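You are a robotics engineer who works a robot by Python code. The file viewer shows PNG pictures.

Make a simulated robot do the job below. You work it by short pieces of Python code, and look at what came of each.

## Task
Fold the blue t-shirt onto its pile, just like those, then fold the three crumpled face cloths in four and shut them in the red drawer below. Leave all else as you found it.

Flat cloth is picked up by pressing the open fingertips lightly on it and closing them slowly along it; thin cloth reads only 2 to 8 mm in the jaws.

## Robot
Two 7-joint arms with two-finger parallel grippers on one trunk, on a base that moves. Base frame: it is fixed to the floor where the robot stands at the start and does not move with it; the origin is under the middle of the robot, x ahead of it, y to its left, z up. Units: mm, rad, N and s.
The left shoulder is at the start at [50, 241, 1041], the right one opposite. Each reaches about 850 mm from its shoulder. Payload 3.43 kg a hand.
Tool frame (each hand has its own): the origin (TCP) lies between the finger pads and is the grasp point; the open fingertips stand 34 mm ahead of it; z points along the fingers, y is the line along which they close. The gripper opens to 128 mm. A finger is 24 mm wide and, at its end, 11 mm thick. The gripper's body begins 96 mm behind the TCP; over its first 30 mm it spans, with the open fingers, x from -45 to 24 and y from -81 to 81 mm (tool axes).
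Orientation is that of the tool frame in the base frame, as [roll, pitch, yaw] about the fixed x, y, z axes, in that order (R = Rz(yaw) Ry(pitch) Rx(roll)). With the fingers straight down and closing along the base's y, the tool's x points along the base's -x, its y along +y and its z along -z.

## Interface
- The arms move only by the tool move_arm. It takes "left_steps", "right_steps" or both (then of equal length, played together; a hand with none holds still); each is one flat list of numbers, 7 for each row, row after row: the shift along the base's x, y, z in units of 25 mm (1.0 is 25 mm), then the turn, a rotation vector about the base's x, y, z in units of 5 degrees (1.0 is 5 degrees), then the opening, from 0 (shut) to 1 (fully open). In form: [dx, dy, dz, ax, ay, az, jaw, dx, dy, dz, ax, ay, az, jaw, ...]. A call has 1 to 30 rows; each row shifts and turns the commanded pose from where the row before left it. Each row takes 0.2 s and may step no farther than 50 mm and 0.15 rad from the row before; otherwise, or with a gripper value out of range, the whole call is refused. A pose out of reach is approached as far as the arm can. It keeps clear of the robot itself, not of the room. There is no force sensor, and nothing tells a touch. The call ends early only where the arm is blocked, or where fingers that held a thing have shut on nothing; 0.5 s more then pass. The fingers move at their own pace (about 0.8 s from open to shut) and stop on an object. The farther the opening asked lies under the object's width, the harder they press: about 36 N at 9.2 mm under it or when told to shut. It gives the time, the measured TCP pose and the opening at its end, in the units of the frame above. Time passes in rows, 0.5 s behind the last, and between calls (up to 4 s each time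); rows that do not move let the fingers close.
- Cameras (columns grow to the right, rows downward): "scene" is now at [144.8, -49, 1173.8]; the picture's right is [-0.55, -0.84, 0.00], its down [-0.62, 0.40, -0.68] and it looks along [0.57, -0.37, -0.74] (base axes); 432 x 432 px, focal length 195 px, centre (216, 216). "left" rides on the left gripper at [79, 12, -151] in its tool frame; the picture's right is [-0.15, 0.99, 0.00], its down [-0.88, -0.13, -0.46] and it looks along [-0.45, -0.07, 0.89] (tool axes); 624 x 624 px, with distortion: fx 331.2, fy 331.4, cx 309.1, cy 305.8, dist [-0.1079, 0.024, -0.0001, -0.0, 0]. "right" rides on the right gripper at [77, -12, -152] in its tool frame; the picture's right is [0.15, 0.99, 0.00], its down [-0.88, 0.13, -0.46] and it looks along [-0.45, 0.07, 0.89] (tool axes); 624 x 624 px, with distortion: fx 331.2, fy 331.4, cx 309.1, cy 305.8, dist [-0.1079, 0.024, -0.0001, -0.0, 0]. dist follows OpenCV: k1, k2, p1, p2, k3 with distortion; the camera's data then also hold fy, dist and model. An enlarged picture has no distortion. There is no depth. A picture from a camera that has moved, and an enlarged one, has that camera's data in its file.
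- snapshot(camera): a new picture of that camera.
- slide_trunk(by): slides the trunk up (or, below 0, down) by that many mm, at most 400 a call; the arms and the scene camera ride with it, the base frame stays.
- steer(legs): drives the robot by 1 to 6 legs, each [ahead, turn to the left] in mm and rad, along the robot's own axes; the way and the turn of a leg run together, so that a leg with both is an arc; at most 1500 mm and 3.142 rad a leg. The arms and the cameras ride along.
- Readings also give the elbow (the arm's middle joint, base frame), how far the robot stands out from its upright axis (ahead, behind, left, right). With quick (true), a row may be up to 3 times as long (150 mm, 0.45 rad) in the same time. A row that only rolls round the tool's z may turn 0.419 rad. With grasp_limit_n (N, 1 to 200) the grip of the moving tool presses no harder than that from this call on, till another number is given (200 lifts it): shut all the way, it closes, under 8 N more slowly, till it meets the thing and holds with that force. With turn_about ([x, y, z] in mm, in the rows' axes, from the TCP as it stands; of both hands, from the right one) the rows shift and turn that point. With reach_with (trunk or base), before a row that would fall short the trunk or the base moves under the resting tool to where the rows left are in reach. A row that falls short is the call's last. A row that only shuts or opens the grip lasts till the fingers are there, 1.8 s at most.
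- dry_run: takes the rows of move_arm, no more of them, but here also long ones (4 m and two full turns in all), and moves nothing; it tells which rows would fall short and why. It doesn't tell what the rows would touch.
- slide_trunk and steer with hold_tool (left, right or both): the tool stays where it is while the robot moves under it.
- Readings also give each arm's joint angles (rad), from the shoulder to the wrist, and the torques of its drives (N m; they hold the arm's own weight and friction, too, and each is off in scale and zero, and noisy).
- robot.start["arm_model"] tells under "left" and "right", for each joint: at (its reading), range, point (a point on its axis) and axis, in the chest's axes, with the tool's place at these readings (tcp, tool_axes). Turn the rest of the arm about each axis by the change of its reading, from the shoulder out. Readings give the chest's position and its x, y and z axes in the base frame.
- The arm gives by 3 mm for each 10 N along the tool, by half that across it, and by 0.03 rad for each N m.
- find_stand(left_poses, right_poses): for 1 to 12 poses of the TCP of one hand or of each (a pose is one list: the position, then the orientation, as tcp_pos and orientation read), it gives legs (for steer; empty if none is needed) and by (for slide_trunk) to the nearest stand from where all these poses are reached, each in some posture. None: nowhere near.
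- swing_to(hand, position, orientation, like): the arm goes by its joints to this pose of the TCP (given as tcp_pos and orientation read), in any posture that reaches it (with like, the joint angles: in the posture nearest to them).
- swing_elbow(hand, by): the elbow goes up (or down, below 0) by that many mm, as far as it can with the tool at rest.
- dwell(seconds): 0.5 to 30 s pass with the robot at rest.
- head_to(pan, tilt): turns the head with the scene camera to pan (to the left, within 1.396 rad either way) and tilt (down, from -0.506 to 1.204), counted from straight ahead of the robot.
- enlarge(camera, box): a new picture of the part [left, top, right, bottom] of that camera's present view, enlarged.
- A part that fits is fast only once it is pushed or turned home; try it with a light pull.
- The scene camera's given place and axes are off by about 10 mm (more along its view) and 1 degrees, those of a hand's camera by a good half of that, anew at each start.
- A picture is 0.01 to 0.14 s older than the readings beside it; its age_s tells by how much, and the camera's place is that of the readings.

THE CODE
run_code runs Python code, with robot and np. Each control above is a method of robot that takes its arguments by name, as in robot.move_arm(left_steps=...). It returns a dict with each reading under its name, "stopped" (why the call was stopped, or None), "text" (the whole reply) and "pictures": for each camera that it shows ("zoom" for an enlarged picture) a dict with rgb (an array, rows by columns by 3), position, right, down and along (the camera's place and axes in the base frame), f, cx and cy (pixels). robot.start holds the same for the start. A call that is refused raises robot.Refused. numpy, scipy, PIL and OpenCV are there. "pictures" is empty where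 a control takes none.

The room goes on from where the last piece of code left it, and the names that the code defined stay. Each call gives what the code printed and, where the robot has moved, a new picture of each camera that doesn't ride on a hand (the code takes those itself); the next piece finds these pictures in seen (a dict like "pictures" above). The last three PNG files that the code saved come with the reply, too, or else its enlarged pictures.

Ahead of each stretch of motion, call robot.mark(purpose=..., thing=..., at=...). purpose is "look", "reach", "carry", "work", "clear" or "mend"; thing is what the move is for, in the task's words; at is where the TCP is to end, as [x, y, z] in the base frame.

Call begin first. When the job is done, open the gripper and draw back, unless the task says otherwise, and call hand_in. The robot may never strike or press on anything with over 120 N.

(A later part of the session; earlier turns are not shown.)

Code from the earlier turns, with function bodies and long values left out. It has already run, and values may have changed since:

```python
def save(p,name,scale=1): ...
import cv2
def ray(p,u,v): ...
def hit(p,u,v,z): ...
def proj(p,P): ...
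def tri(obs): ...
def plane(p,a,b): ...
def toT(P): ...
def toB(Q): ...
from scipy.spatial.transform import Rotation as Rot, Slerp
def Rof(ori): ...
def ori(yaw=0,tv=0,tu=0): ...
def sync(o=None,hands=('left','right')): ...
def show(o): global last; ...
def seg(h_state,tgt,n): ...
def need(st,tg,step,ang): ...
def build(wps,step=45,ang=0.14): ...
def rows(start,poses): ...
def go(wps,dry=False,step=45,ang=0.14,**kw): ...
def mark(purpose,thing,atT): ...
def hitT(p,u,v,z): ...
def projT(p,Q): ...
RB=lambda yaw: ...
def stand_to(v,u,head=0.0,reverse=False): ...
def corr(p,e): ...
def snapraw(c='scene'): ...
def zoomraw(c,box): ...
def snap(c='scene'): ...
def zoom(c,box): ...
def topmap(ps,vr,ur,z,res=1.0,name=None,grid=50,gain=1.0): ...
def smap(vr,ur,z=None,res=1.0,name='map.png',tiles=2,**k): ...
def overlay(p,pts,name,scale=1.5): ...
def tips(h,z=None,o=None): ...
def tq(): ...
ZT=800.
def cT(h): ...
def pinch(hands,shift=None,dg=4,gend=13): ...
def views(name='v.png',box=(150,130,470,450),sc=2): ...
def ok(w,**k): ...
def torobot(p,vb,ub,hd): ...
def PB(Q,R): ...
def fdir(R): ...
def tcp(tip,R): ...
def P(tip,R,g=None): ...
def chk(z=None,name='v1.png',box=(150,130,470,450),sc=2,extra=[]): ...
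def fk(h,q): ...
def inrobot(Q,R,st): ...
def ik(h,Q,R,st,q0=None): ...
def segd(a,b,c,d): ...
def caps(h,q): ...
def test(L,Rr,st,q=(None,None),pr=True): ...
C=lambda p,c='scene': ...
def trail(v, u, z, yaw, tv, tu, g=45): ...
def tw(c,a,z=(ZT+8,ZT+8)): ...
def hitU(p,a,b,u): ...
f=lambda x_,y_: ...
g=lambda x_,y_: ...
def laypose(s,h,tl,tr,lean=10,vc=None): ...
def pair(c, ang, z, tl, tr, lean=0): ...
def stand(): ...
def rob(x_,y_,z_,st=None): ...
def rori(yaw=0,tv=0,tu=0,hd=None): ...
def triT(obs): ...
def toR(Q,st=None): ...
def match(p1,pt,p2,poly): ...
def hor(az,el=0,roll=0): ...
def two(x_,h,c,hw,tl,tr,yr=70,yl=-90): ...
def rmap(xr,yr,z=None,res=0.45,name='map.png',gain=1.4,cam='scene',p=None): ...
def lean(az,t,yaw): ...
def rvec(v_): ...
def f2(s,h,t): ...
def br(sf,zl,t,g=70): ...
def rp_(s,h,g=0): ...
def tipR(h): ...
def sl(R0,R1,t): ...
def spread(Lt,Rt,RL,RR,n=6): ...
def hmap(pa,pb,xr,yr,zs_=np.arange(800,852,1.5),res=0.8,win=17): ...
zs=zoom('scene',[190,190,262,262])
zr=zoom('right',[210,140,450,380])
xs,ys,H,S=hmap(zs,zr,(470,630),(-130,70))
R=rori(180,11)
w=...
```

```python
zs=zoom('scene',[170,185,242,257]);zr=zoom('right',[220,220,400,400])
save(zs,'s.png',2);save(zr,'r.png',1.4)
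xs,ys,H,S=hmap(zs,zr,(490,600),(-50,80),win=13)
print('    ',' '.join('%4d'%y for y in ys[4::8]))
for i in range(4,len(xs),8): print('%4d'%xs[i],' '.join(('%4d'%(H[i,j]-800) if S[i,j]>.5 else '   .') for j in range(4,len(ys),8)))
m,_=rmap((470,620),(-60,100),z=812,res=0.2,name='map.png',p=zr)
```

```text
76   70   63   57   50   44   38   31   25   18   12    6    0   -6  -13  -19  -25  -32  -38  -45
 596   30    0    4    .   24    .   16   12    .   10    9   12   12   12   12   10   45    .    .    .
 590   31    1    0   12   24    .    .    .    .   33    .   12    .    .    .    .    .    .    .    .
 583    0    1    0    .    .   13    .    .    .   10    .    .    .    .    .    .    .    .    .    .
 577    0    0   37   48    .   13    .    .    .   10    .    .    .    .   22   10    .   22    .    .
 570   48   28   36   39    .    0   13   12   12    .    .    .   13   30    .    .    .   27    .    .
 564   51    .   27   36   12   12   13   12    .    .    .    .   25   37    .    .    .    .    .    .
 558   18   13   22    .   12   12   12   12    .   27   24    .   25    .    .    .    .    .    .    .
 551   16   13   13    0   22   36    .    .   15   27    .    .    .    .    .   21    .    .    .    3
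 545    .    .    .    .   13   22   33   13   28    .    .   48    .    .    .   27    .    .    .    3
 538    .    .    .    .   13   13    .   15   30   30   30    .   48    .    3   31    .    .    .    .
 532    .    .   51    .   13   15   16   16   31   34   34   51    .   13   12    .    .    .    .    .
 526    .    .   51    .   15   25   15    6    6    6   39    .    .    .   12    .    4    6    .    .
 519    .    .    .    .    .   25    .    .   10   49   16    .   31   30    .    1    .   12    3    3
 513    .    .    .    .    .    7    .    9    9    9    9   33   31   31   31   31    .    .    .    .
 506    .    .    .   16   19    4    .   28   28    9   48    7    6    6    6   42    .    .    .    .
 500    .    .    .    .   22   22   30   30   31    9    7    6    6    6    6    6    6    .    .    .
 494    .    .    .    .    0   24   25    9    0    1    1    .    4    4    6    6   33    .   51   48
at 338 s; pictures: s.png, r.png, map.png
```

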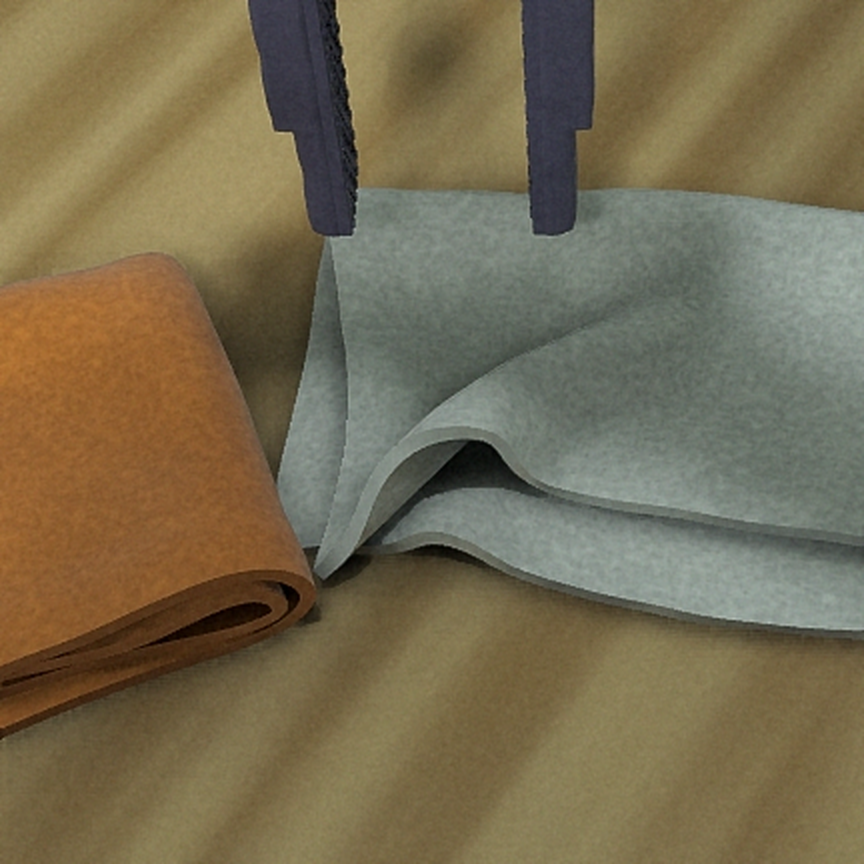

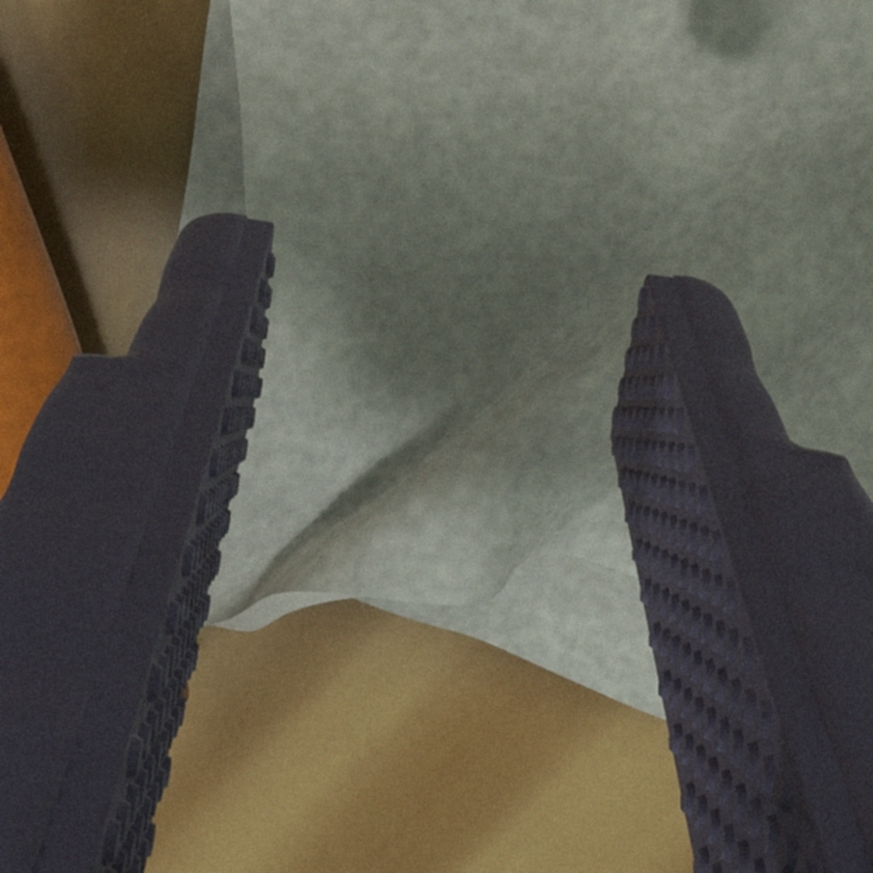

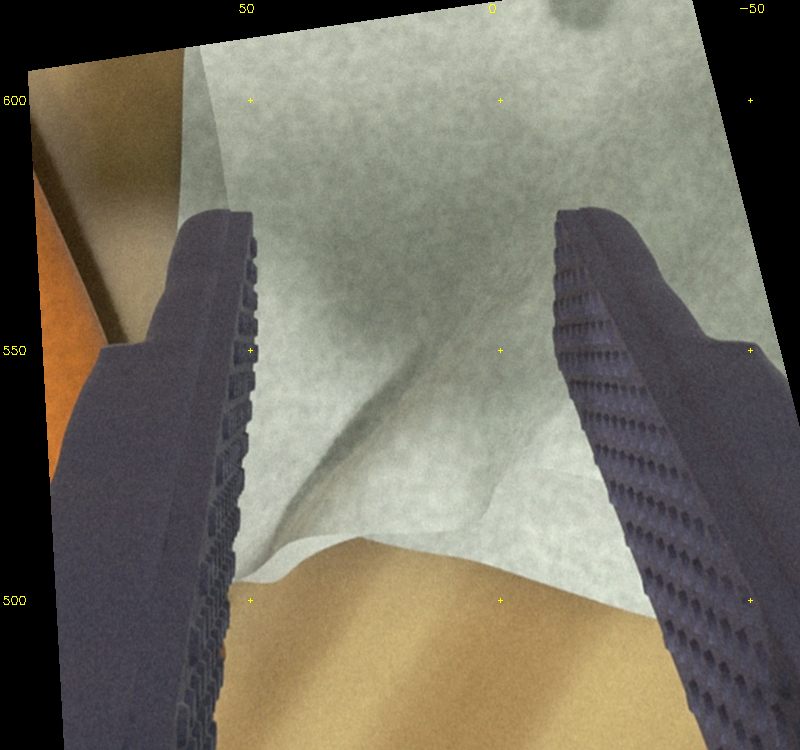

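```python
a=np.radians(101);cd=np.array([np.cos(a),np.sin(a),0]);R=lean(101,1.7,191)
C0=np.array([536,16.5,ZT+5.3])
w=[dict(right=P(rob(*(C0+[0,0,28])),R,51),n=2),dict(right=P(rob(*C0),R,51),n=3)]
for k in range(1,8): w.append(dict(right=P(rob(*(C0-cd*(2.0*k+2*k))),R,51+4*k)))
C1=C0-cd*34
w+=[dict(right=P(rob(*C1),R,79),n=2),dict(right=P(rob(*(C1+[0,0,25])),R,79)),dict(right=P(rob(565,-5,ZT+62),rori(184,3),46),n=2)]
if ok(w):
    mark('mend','white face cloth',rob(*(C1+[0,0,34])))
    o=go(w)
    m,p=rmap((420,720),(-250,110),name='map.png')
    zl=zoom('left',[135,95,295,255]);save(zl,'l.png',1.4)
    r=snap('right');save(r,'r.png')
```

```text
17 rows every row is in reach
t 341.7 stopped: None
  left T [ 588.1  491.1 1017.4] err [-0.2  1.3  0.4] gap 26.2 q [1.84, 1.52, -2.06, 2.2, 1.71, -0.35, -0.29] elb [  93.5  549.3 1191. ]
  right T [794.6 343.8 896.4] err [-0.7  1.   0.4] gap 45.6 q [1.41, 0.04, -1.48, 0.98, -1.79, 1.52, 0.86] elb [ 746.5   39.3 1142.1]
  base T [319.6  41.2] head 0.574 chest z 1191.2 out [650.0, 280.0, 610.0, 300.0]
at 342 s; pictures: scene, map.png, l.png, r.png
```

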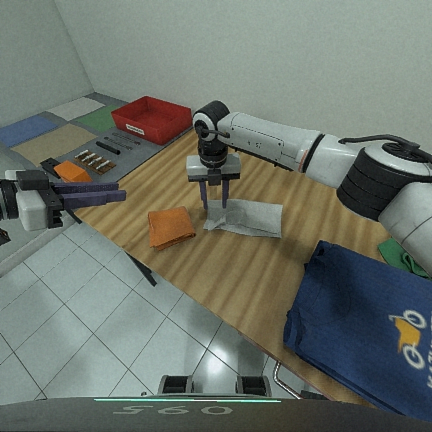

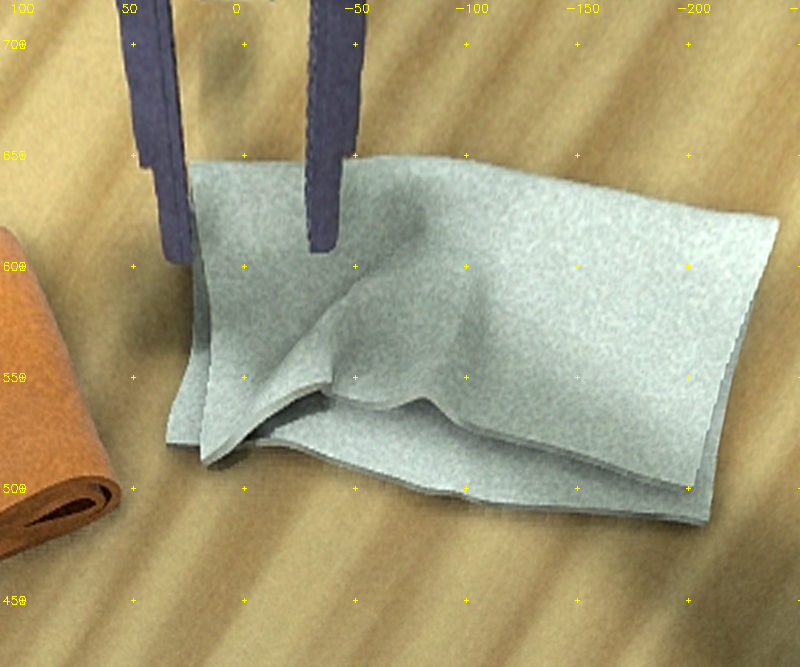

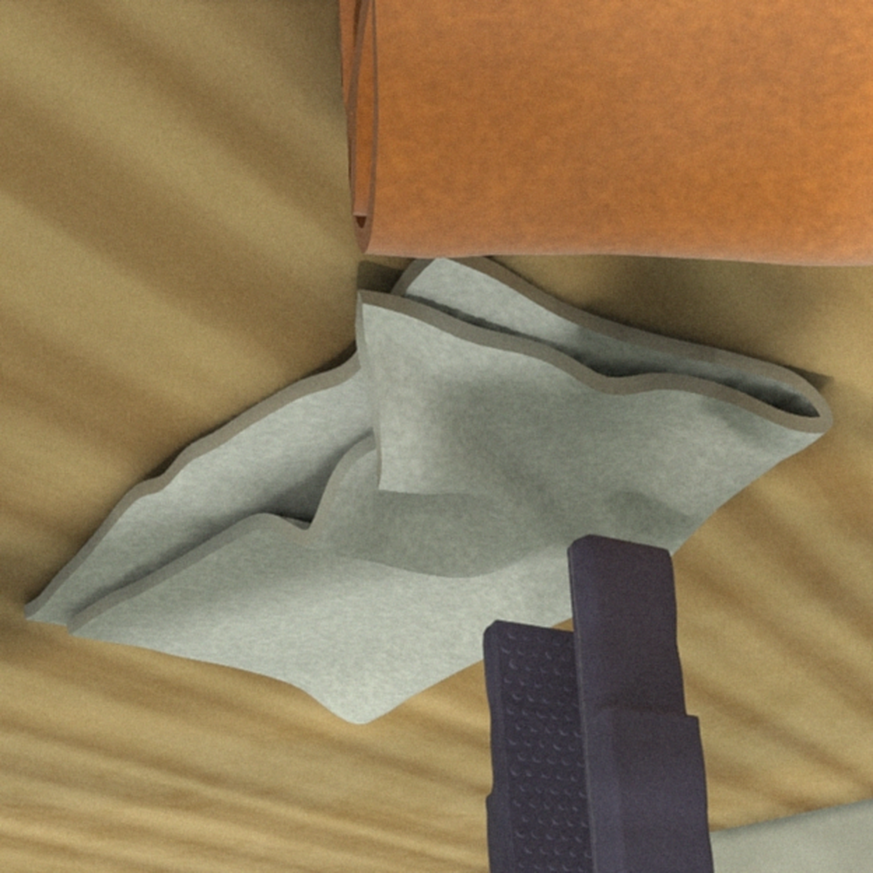

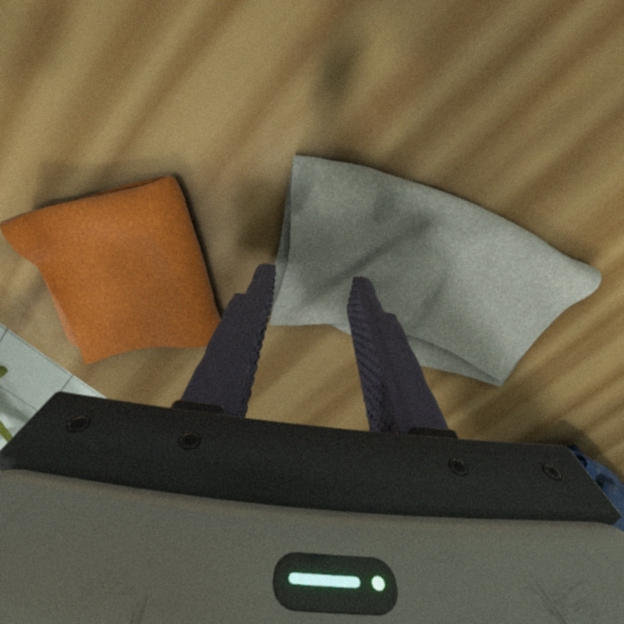

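```python
a=np.radians(83);cd=np.array([np.cos(a),np.sin(a),0]);R=rori(173,0)
E=np.array([582,26,0.]);C0=E-cd*41+[0,0,ZT+3.2]
w=[dict(right=P(rob(*(C0+[0,0,24])),R,40),n=2),dict(right=P(rob(*C0),R,40),n=3)]
if ok(w):
    mark('reach','white face cloth',rob(*(C0+[0,0,34])))
    o=go(w)
    o=pinch(['right'],shift={'right':rvec(-cd*18)})
    zl=zoom('left',[135,95,295,255]);save(zl,'l.png',1.4)
    zr=zoom('right',[170,130,470,430]);save(zr,'r.png',1.4)
```

```text
5 rows every row is in reach
t 343.2 stopped: None
  left T [ 587.5  490.8 1017.6] err [-0.8  1.1  0.6] gap 26.2 q [1.84, 1.52, -2.06, 2.2, 1.71, -0.35, -0.29] elb [  93.5  549.3 1192. ]
  right T [811.5 343.3 841.9] err [-0.7  1.2  4.7] gap 39.6 q [1.33, -0.06, -1.49, 0.7, -1.8, 1.45, 0.89] elb [ 723.8   61.  1119. ]
  base T [319.6  41.2] head 0.574 chest z 1191.4 out [680.0, 280.0, 610.0, 290.0]
t 345.3 stopped: None
  left T [ 587.3  490.9 1017.7] err [-0.9  1.1  0.7] gap 26.2 q [1.84, 1.52, -2.06, 2.2, 1.71, -0.35, -0.29] elb [  93.5  549.3 1191. ]
  right T [817.3 332.  842.4] err [-2.1  4.8  5.2] gap 8.8 q [1.32, 0.01, -1.49, 0.8, -1.8, 1.44, 0.91] elb [ 737.3   42.9 1117. ]
  base T [319.6  41.2] head 0.574 chest z 1191.2 out [680.0, 280.0, 610.0, 290.0]
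at 345 s; pictures: scene, l.png, r.png
```

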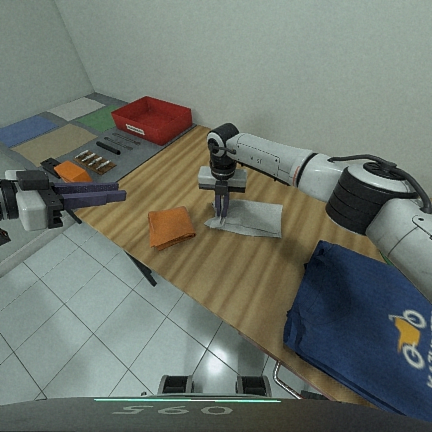

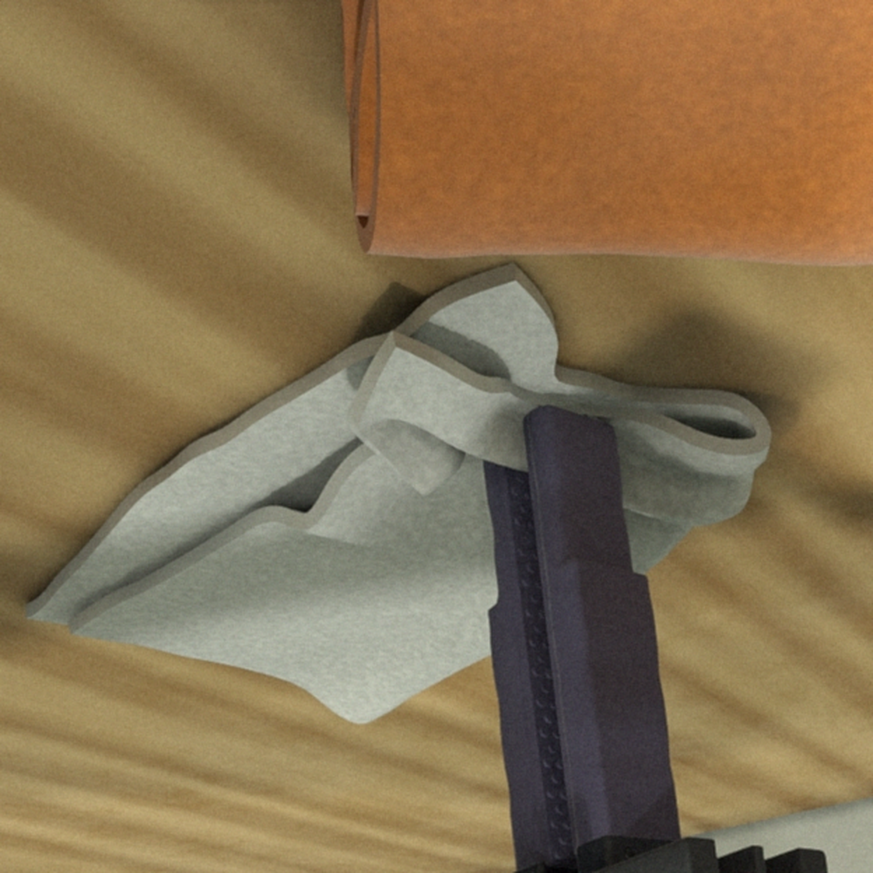

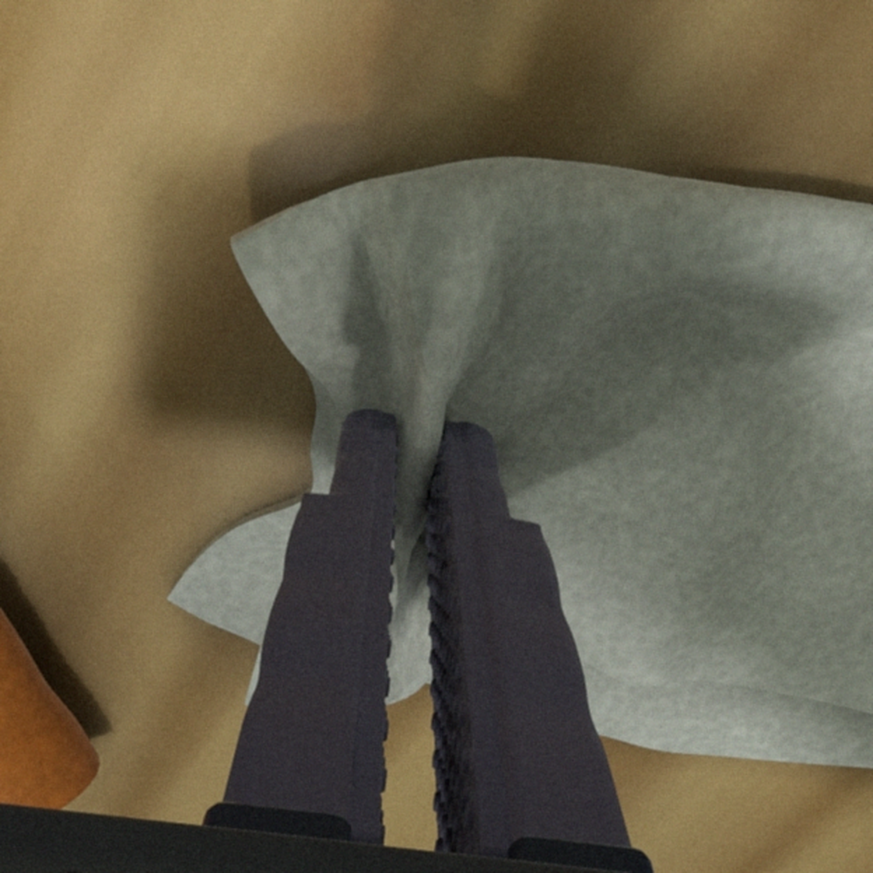

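```python
def f2(s_,h,t,g=0): return dict(right=P(rob(*(E-cd*s_+[0,0,ZT+h])),lean(83,t,173),g),n=2)
w=[f2(70,42,8),f2(104,70,20),f2(145,66,33),f2(176,44,44),f2(189,28,50)]
if ok(w):
    mark('work','white face cloth',rob(*(E-cd*215+[0,0,ZT+50])))
    o=go(w)
    m,p=rmap((440,700),(-290,30),name='map.png')
    zl=zoom('left',[115,115,255,255]);save(zl,'l.png',1.4)
    zr=zoom('right',[130,100,500,470]);save(zr,'r.png',1.4)
```

```text
10 rows every row is in reach
t 347.7 stopped: None
  left T [ 588.1  491.1 1017.4] err [-0.2  1.3  0.4] gap 26.2 q [1.84, 1.52, -2.06, 2.2, 1.71, -0.35, -0.29] elb [  93.5  549.3 1191. ]
  right T [887.7 187.1 849.6] err [-0.4  1.5 -0.3] gap 7.7 q [0.9, 0.73, -1.0, 1.14, -1.18, 1.17, 0.18] elb [ 763.5 -190.3 1049. ]
  base T [319.6  41.2] head 0.574 chest z 1191.2 out [640.0, 280.0, 610.0, 510.0]
at 348 s; pictures: scene, map.png, l.png, r.png
```

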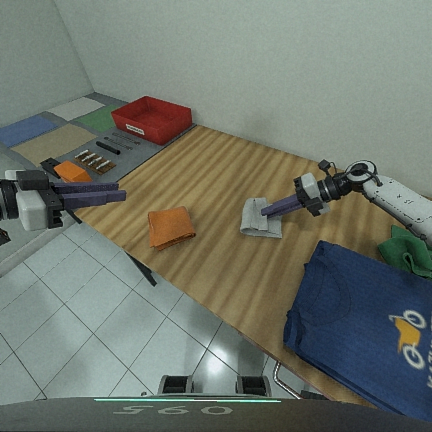

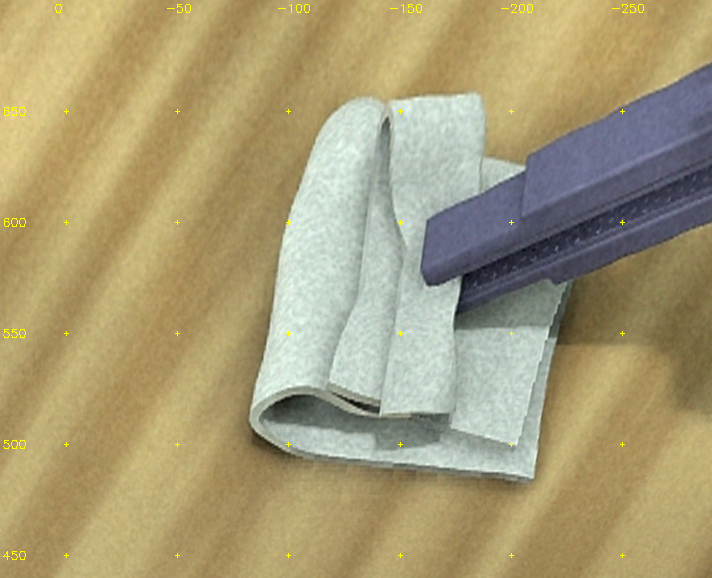

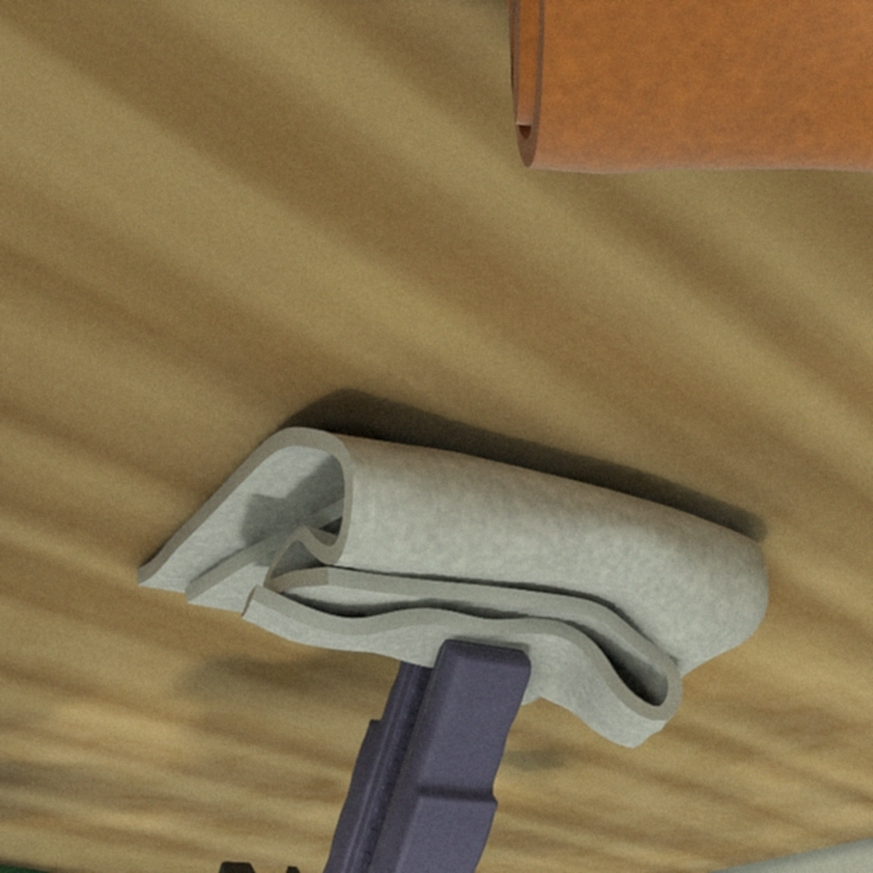

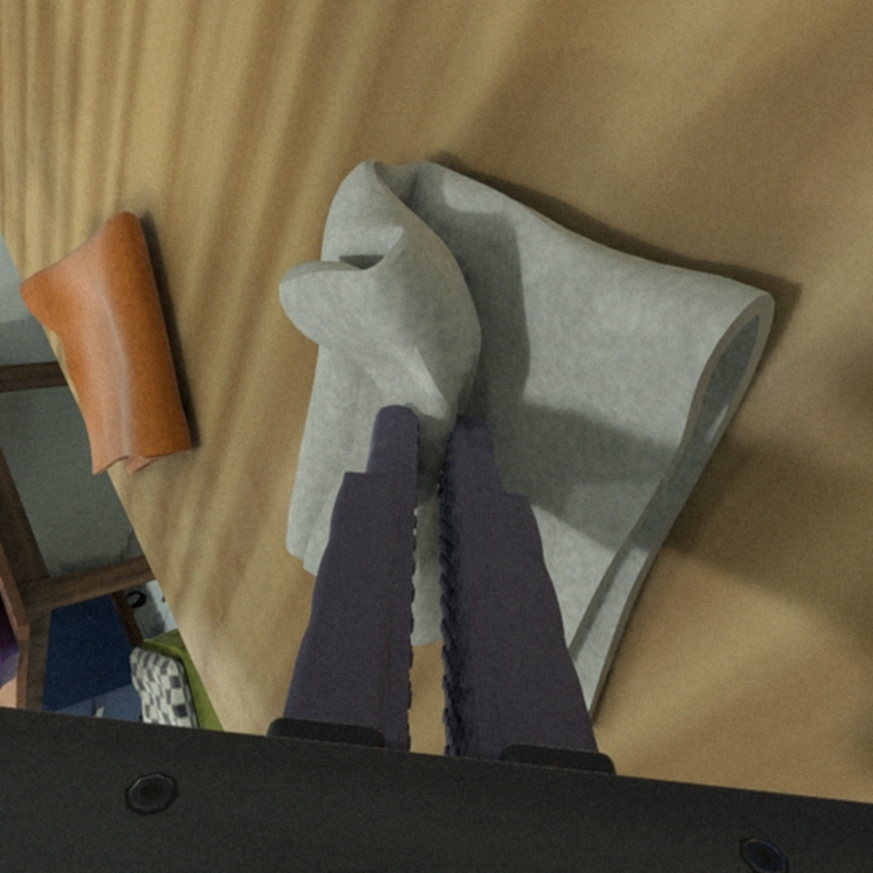

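```python
w=[f2(190,33,50,20),f2(192,40,50,40),f2(228,58,48,50),f2(250,90,35,50)]
if ok(w):
    mark('clear','white face cloth',rob(*(E-cd*270+[0,0,ZT+118])))
    o=go(w)
    m,p=rmap((440,700),(-290,30),name='map.png')
    zl=zoom('left',[115,115,255,255]);save(zl,'l.png',1.4)
    zr=zoom('right',[130,60,500,430]);save(zr,'r.png',1.4)
```

```text
8 rows every row is in reach
t 349.9 stopped: None
  left T [ 588.2  491.  1017.3] err [-0.1  1.3  0.3] gap 26.2 q [1.84, 1.52, -2.06, 2.2, 1.71, -0.35, -0.29] elb [  93.5  549.3 1191. ]
  right T [911.5 137.9 917.3] err [-0.4  1.3 -0.6] gap 50.2 q [1.1, 0.87, -1.07, 1.32, -1.35, 1.33, 0.45] elb [ 779.3 -216.1 1103. ]
  base T [319.6  41.2] head 0.574 chest z 1191.2 out [640.0, 280.0, 610.0, 540.0]
at 350 s; pictures: scene, map.png, l.png, r.png
```

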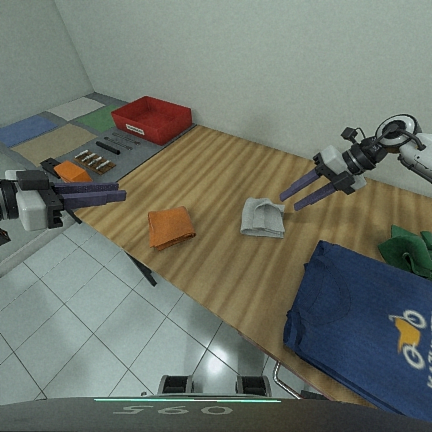

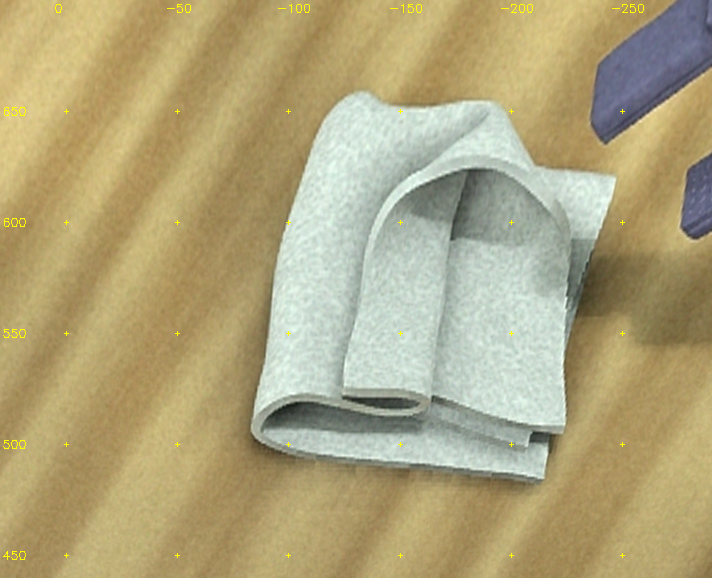

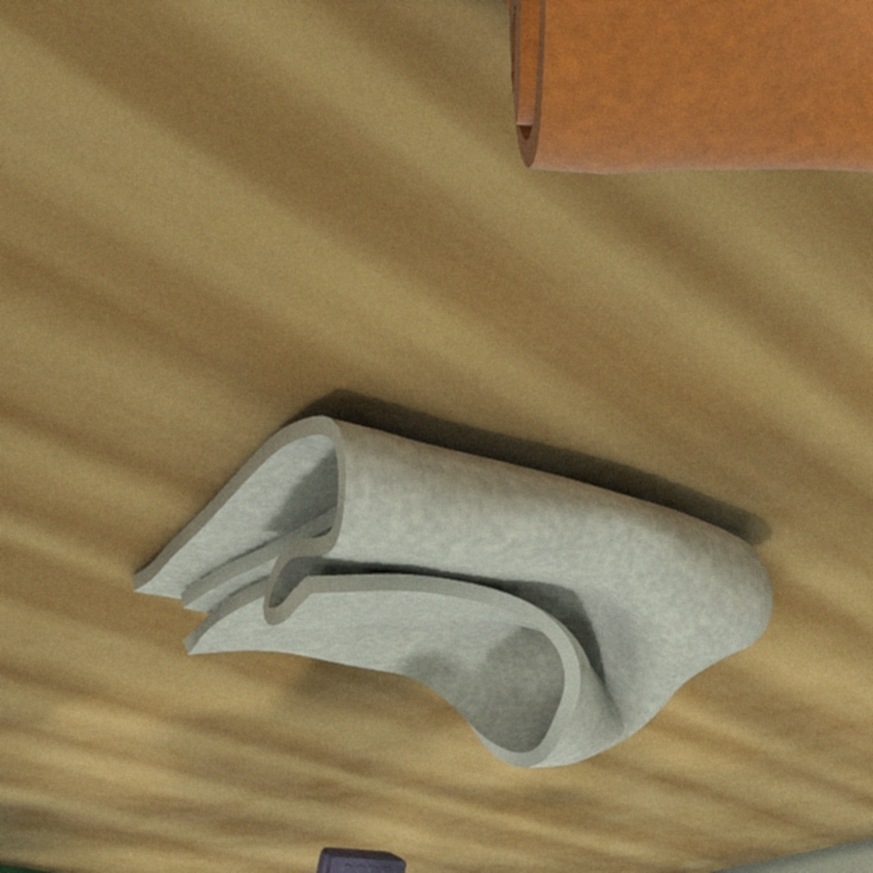

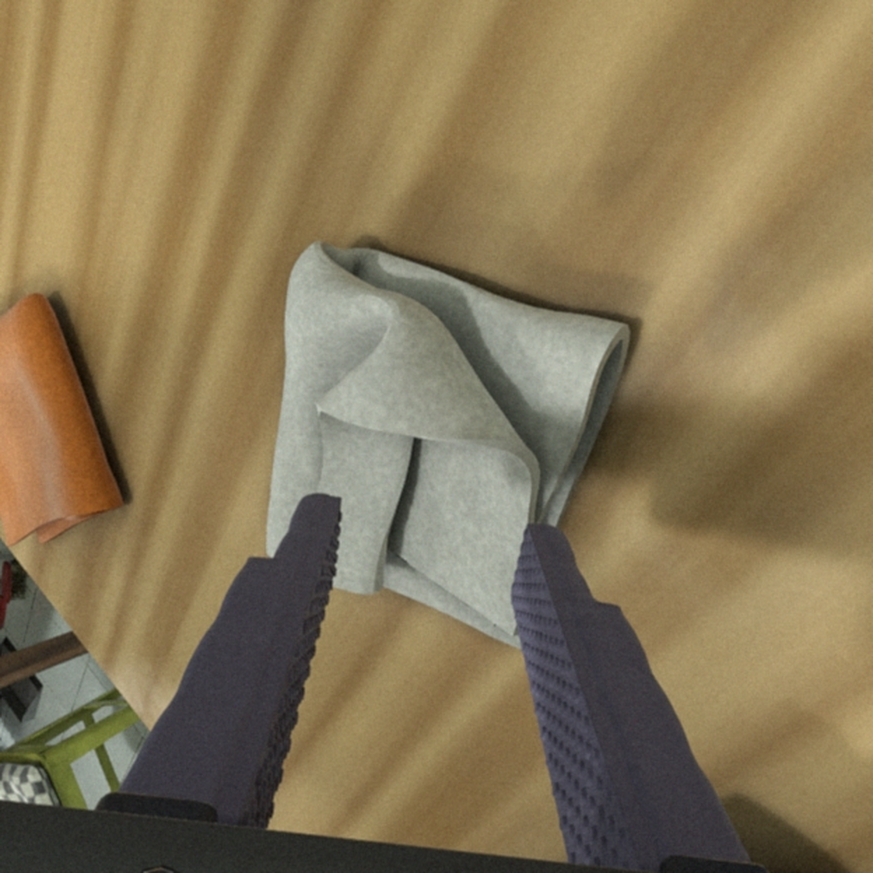

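```python
zs=zoom('scene',[225,180,297,252]);save(zs,'s.png',2)
xs,ys,H,S=hmap(zs,zr,(480,650),(-250,-80),zs_=np.arange(800,870,1.5),win=13)
print('    ',' '.join('%4d'%y for y in ys[4::10]))
for i in range(4,len(xs),12): print('%4d'%xs[i],' '.join(('%4d'%(H[i,j]-800) if S[i,j]>.5 else '   .') for j in range(4,len(ys),10)))
polyR=np.array([(325,560),(320,470),(320,410),(350,420),(415,437),(500,447),(535,465),(538,520)])/1.4
for pt in [(310,580),(400,577),(480,588),(540,612),(570,650),(570,700),(540,755)]:
    X,res=match(zl,(pt[0]/1.4,pt[1]/1.4),zr,polyR);print(pt,toR(X),np.round(res,1))
```

```text
-83  -91  -99 -107 -115 -123 -131 -139 -147 -155 -163 -171 -179 -187 -195 -203 -211 -219 -227 -235 -243
 646    4   54   54   61   57   55   49   51   21   55   58   63    .    .   19   10   10   54    0   21    .
 636   54   55   49   61   51   49   51   13    .    .    .   22    3   13   57    .   37    .    9    .    .
 627   51   46   60   52   36   31   33   33    .   27   30   33   34   10   10    9    4    .    3    4    .
 617   55   48   48   31   49   40   52   57   36   39   42   43   43   21    4    .    .   13   13    .   13
 608   54    .   28   28   18    .    .   51   39   37   61   60   34   39   37   15   15   15   13   30   36
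 598    .   21   25   27    .    .    .   10   40   39   43    .   30   24   37   37   22   55   21   24   49
 588   54   21   22   21   33    .   33   49   48   48   52    .    .   63   10   24   55   46   19   22   46
 579   57   21   21   69    .    .   40   48   51   55   58   58    .   54    .    .   55   55    3    3    3
 569   51   19   19    .   46    6    .   46   52   55    .   58    .    .   27   60   52   54   67    3   61
 560   31   21    .    .    .   58    .    .    .    .   22   22    7   69   31   36   33   33   33    .    .
 550   21   21    .    .   33   57   30    .   48   25   22   37   16   16   16   19   19   21    6    6    3
 540   22   22   10   30   57   55   19   30    .   28   24   61   16   16   16   63   22   21    7   49    3
 531   22   24    .    .   57   57    .    .    .   27    6   19   69   16   16    .   22   24    6    1   13
 521   24   46    .   61   40   15   16    .    .   28   24   18   16   16   18   42   24   24    .    .    4
 512   22   25    .    4    .    .    .   31   31   31   42   18   18   18   18   19   24   24   49   69   66
 502   21   19   19   69    1    .    .    .    6   60   10   27   25   16   63   18   19   21    .    .    .
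 492   60   28    .    .    .   13   12   28    6    6    6   19   18   16   16   24   22   30   46   52   69
 483   69    .    .    .    .   67   28    4    4    4    4    4    6    6    6    6   48   30   54   48   48
(310, 580) [ 506.8 -128.7  831.5] [2.4 2.4]
(400, 577) [ 555.4 -206.8  796.4] [0.1 0.1]
(480, 588) [ 565.3 -170.9  811.4] [0. 0.]
(540, 612) [ 563.8 -127.6  833.8] [0.1 0.1]
(570, 650) [ 574.9 -135.7  840.7] [0. 0.]
(570, 700) [ 577.  -144.4  852.2] [0.1 0.1]
(540, 755) [ 577.5 -170.7  860.8] [0. 0.]
at 350 s; pictures: s.png
```

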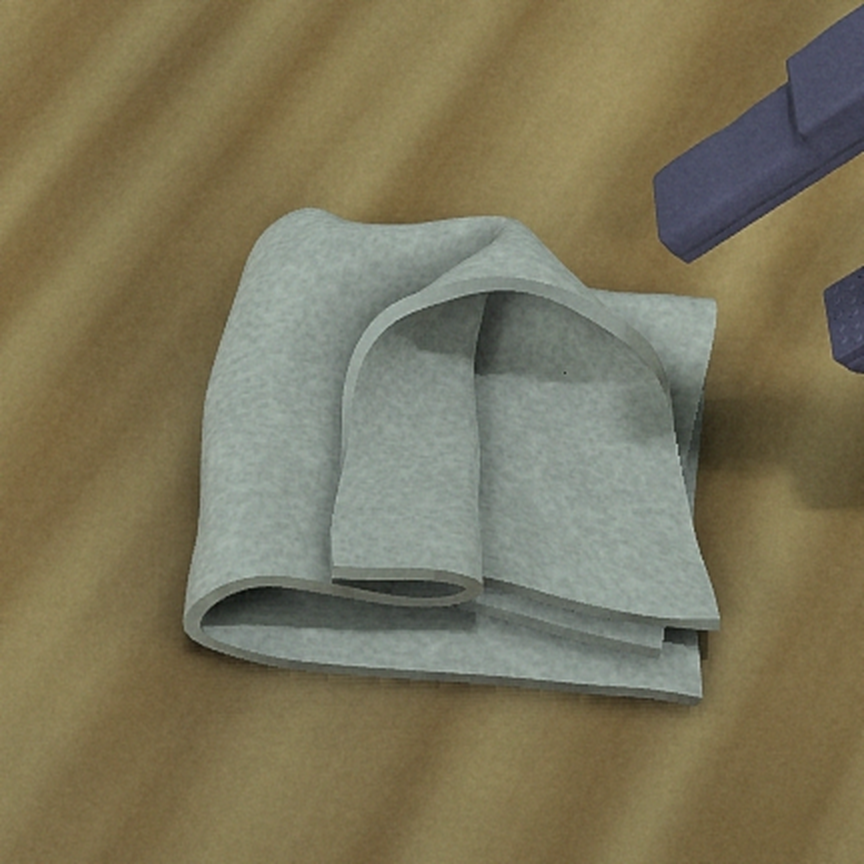

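```python
def b(x_,y_,h,t,n=2): return dict(right=P(rob(x_,y_,ZT+h),lean(83,t,173),0),n=n)
w=[b(562,-150,92,8),b(564,-108,62,-6),b(564,-108,26,-8),b(562,-124,28,-8),b(560,-146,40,-8),b(557,-178,42,-5),b(554,-212,32,0),b(550,-232,40,3,1),b(545,-205,95,3)]
if ok(w):
    mark('mend','white face cloth',rob(554,-212,ZT+66))
    o=go(w)
    m,p=rmap((440,700),(-290,30),name='map.png')
    zl=zoom('left',[115,115,255,255]);save(zl,'l.png',1.4)
    zr=zoom('right',[130,60,500,430]);save(zr,'r.png',1.4)
```

```text
19 rows every row is in reach
t 354.2 stopped: None
  left T [ 588.2  491.2 1017.1] err [-0.1  1.5  0.1] gap 26.2 q [1.84, 1.52, -2.06, 2.2, 1.71, -0.35, -0.29] elb [  93.5  549.3 1191. ]
  right T [889.4 164.8 928.9] err [-0.   1.4 -0.1] gap 0.0 q [1.38, 0.62, -1.35, 1.39, -1.71, 1.61, 0.87] elb [ 800.9 -131.2 1146. ]
  base T [319.6  41.2] head 0.574 chest z 1191.1 out [640.0, 280.0, 610.0, 480.0]
at 354 s; pictures: scene, map.png, l.png, r.png
```

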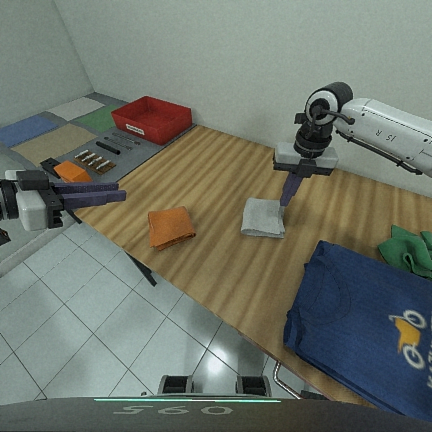

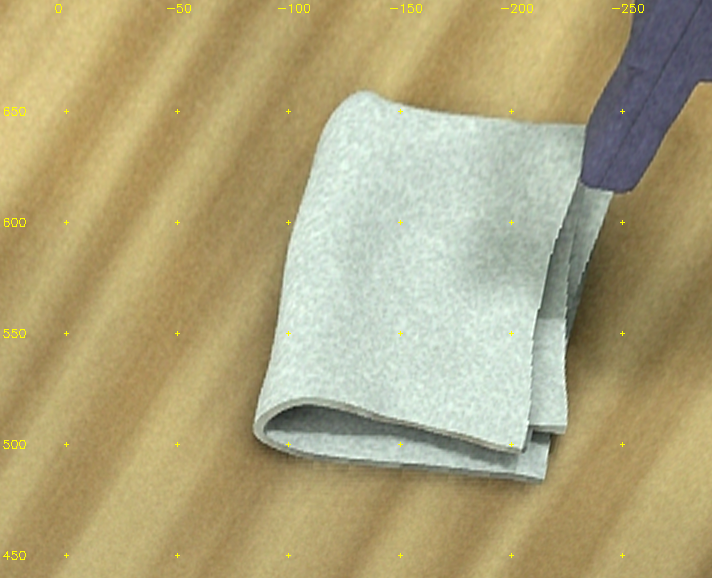

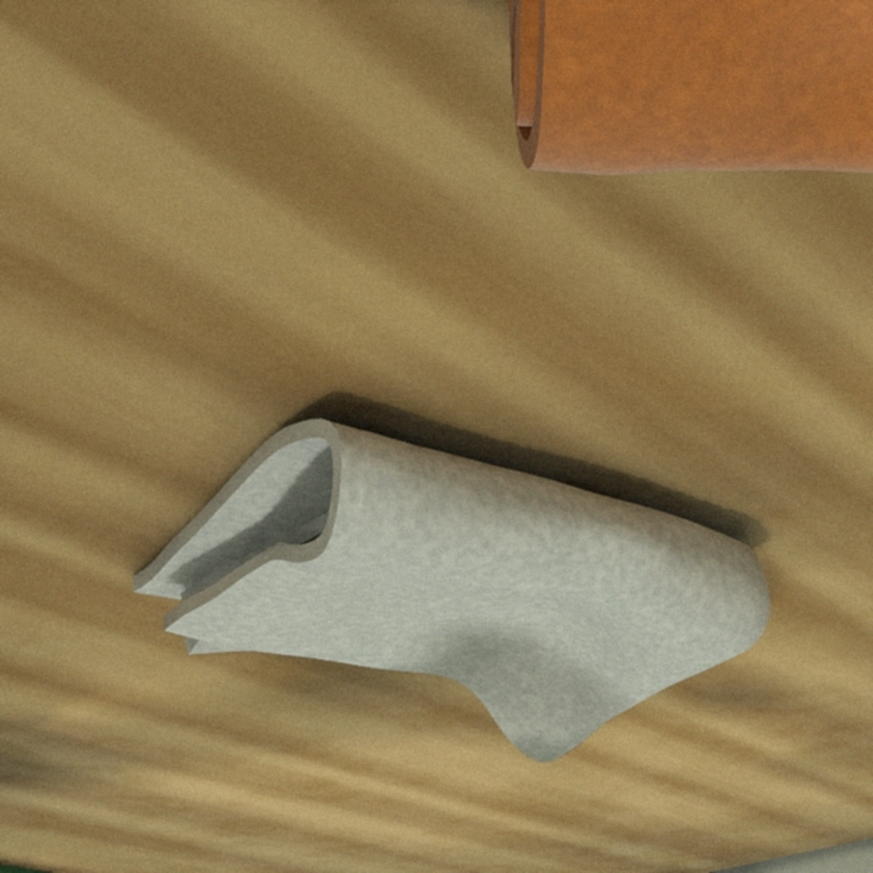

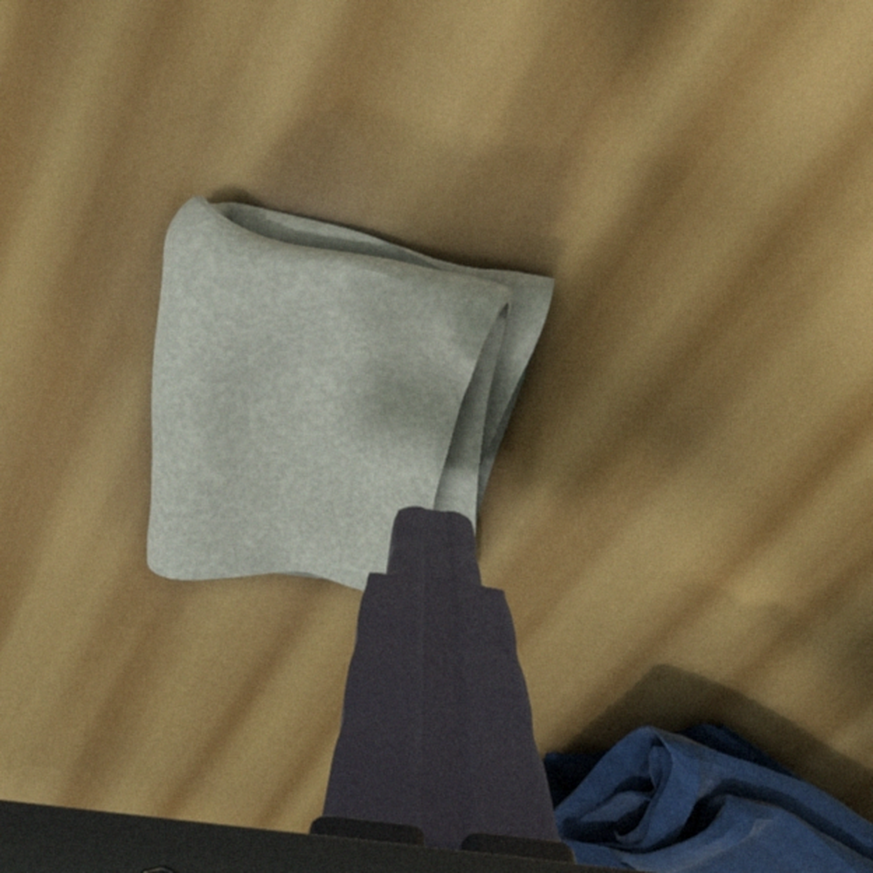

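```python
c0=np.array([560,-160,0.]);c1=toR([636,146,0]);off=np.array([-22,-10,0.]);print(c1)
def sw(t,h,g=40,n=1):
    r=-25*t;p=c0*(1-t)+c1*t+Rot.from_euler('z',r,degrees=True).apply(off)+rvec([0,0,0])
    p=p+np.array([0.54,0.84,0])*18*np.sin(np.pi*t)
    return dict(right=P(rob(p[0],p[1],ZT+h),rori(173+r,0),g),n=n)
w=[sw(0,40,n=2),sw(0,15,n=3)]
w2=[sw(t,15) for t in (0.04,0.12,0.24,0.38,0.52,0.66,0.78,0.88,0.96,1)]+[sw(1,15),sw(1,45),sw(1,110,n=2)]
if ok(w+w2):
    mark('carry','white face cloth',toT(toB(w2[-3]['right'][0])))
    o=go(w)
    print('press err',toT(o['right_tcp_pos'])[2]-cT('right')[2])
```

```text
[322.6 -83.8   0. ]
19 rows every row is in reach
t 355.6 stopped: None
  left T [ 587.8  491.1 1017.5] err [-0.5  1.3  0.5] gap 26.2 q [1.84, 1.52, -2.06, 2.2, 1.71, -0.35, -0.29] elb [  93.5  549.3 1192. ]
  right T [863.5 192.4 850.6] err [-0.2  1.9  1.6] gap 40.0 q [1.28, 0.5, -1.44, 1.32, -1.82, 1.5, 0.94] elb [ 791.4  -97.2 1112. ]
  base T [319.6  41.2] head 0.574 chest z 1191.3 out [640.0, 280.0, 610.0, 440.0]
press err 1.6000000000000227
at 356 s; pictures: scene
```

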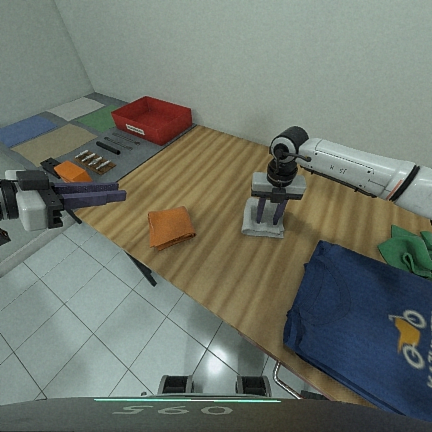

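```python
o=go(w2)
s=snap('scene');save(s,'s.png',2)
m,p=rmap((220,460),(-220,40),name='map.png')
```

```text
t 358.9 stopped: None
  left T [ 588.2  491.2 1017.3] err [-0.1  1.5  0.3] gap 26.2 q [1.85, 1.52, -2.06, 2.2, 1.71, -0.35, -0.29] elb [  93.5  549.3 1190. ]
  right T [615.1 134.5 944.5] err [-0.5  1.4  0.5] gap 40.0 q [1.35, 0.52, -1.4, 2.27, -1.68, 1.74, 2.28] elb [ 796.1 -100.5 1132. ]
  base T [319.6  41.2] head 0.574 chest z 1190.1 out [510.0, 280.0, 610.0, 440.0]
at 359 s; pictures: scene, s.png, map.png
```

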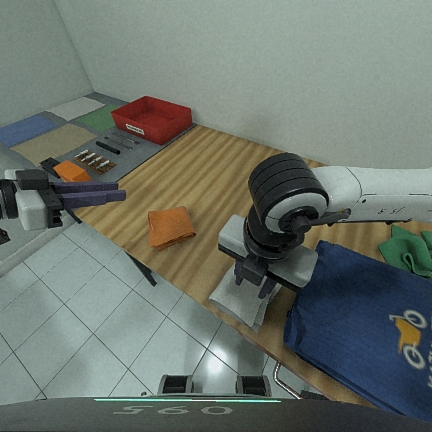

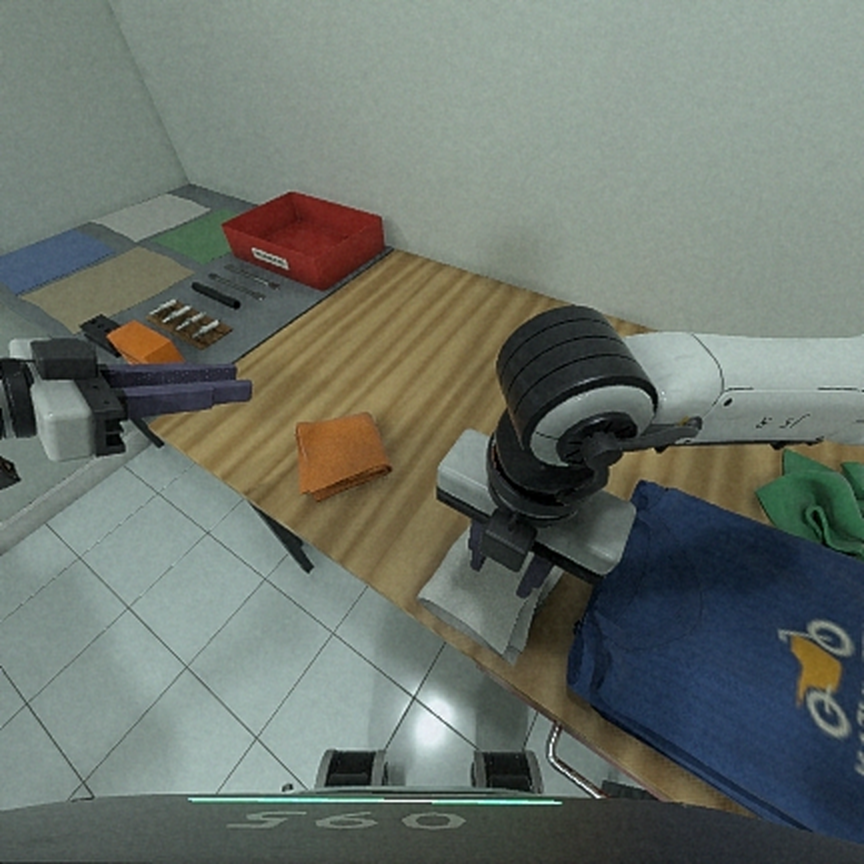

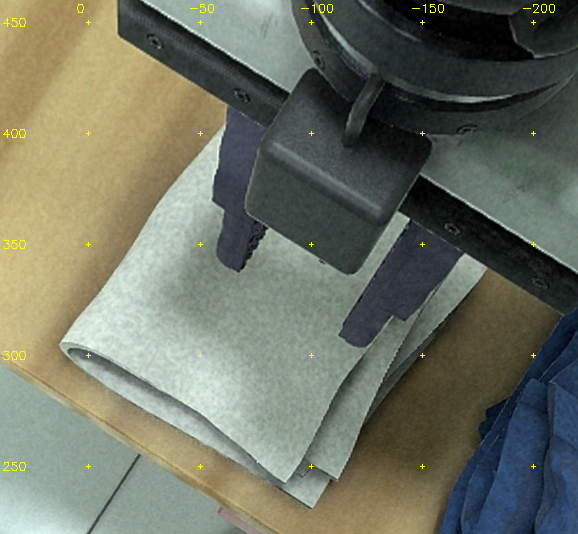

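```python
zs=zoom('scene',[360,210,432,282]);save(zs,'s.png',2)
m=topmap(zs,(860,1130),(-330,-60),ZT+4,0.35,'map.png',gain=1.6)
```

```text
at 359 s; pictures: s.png, map.png
```

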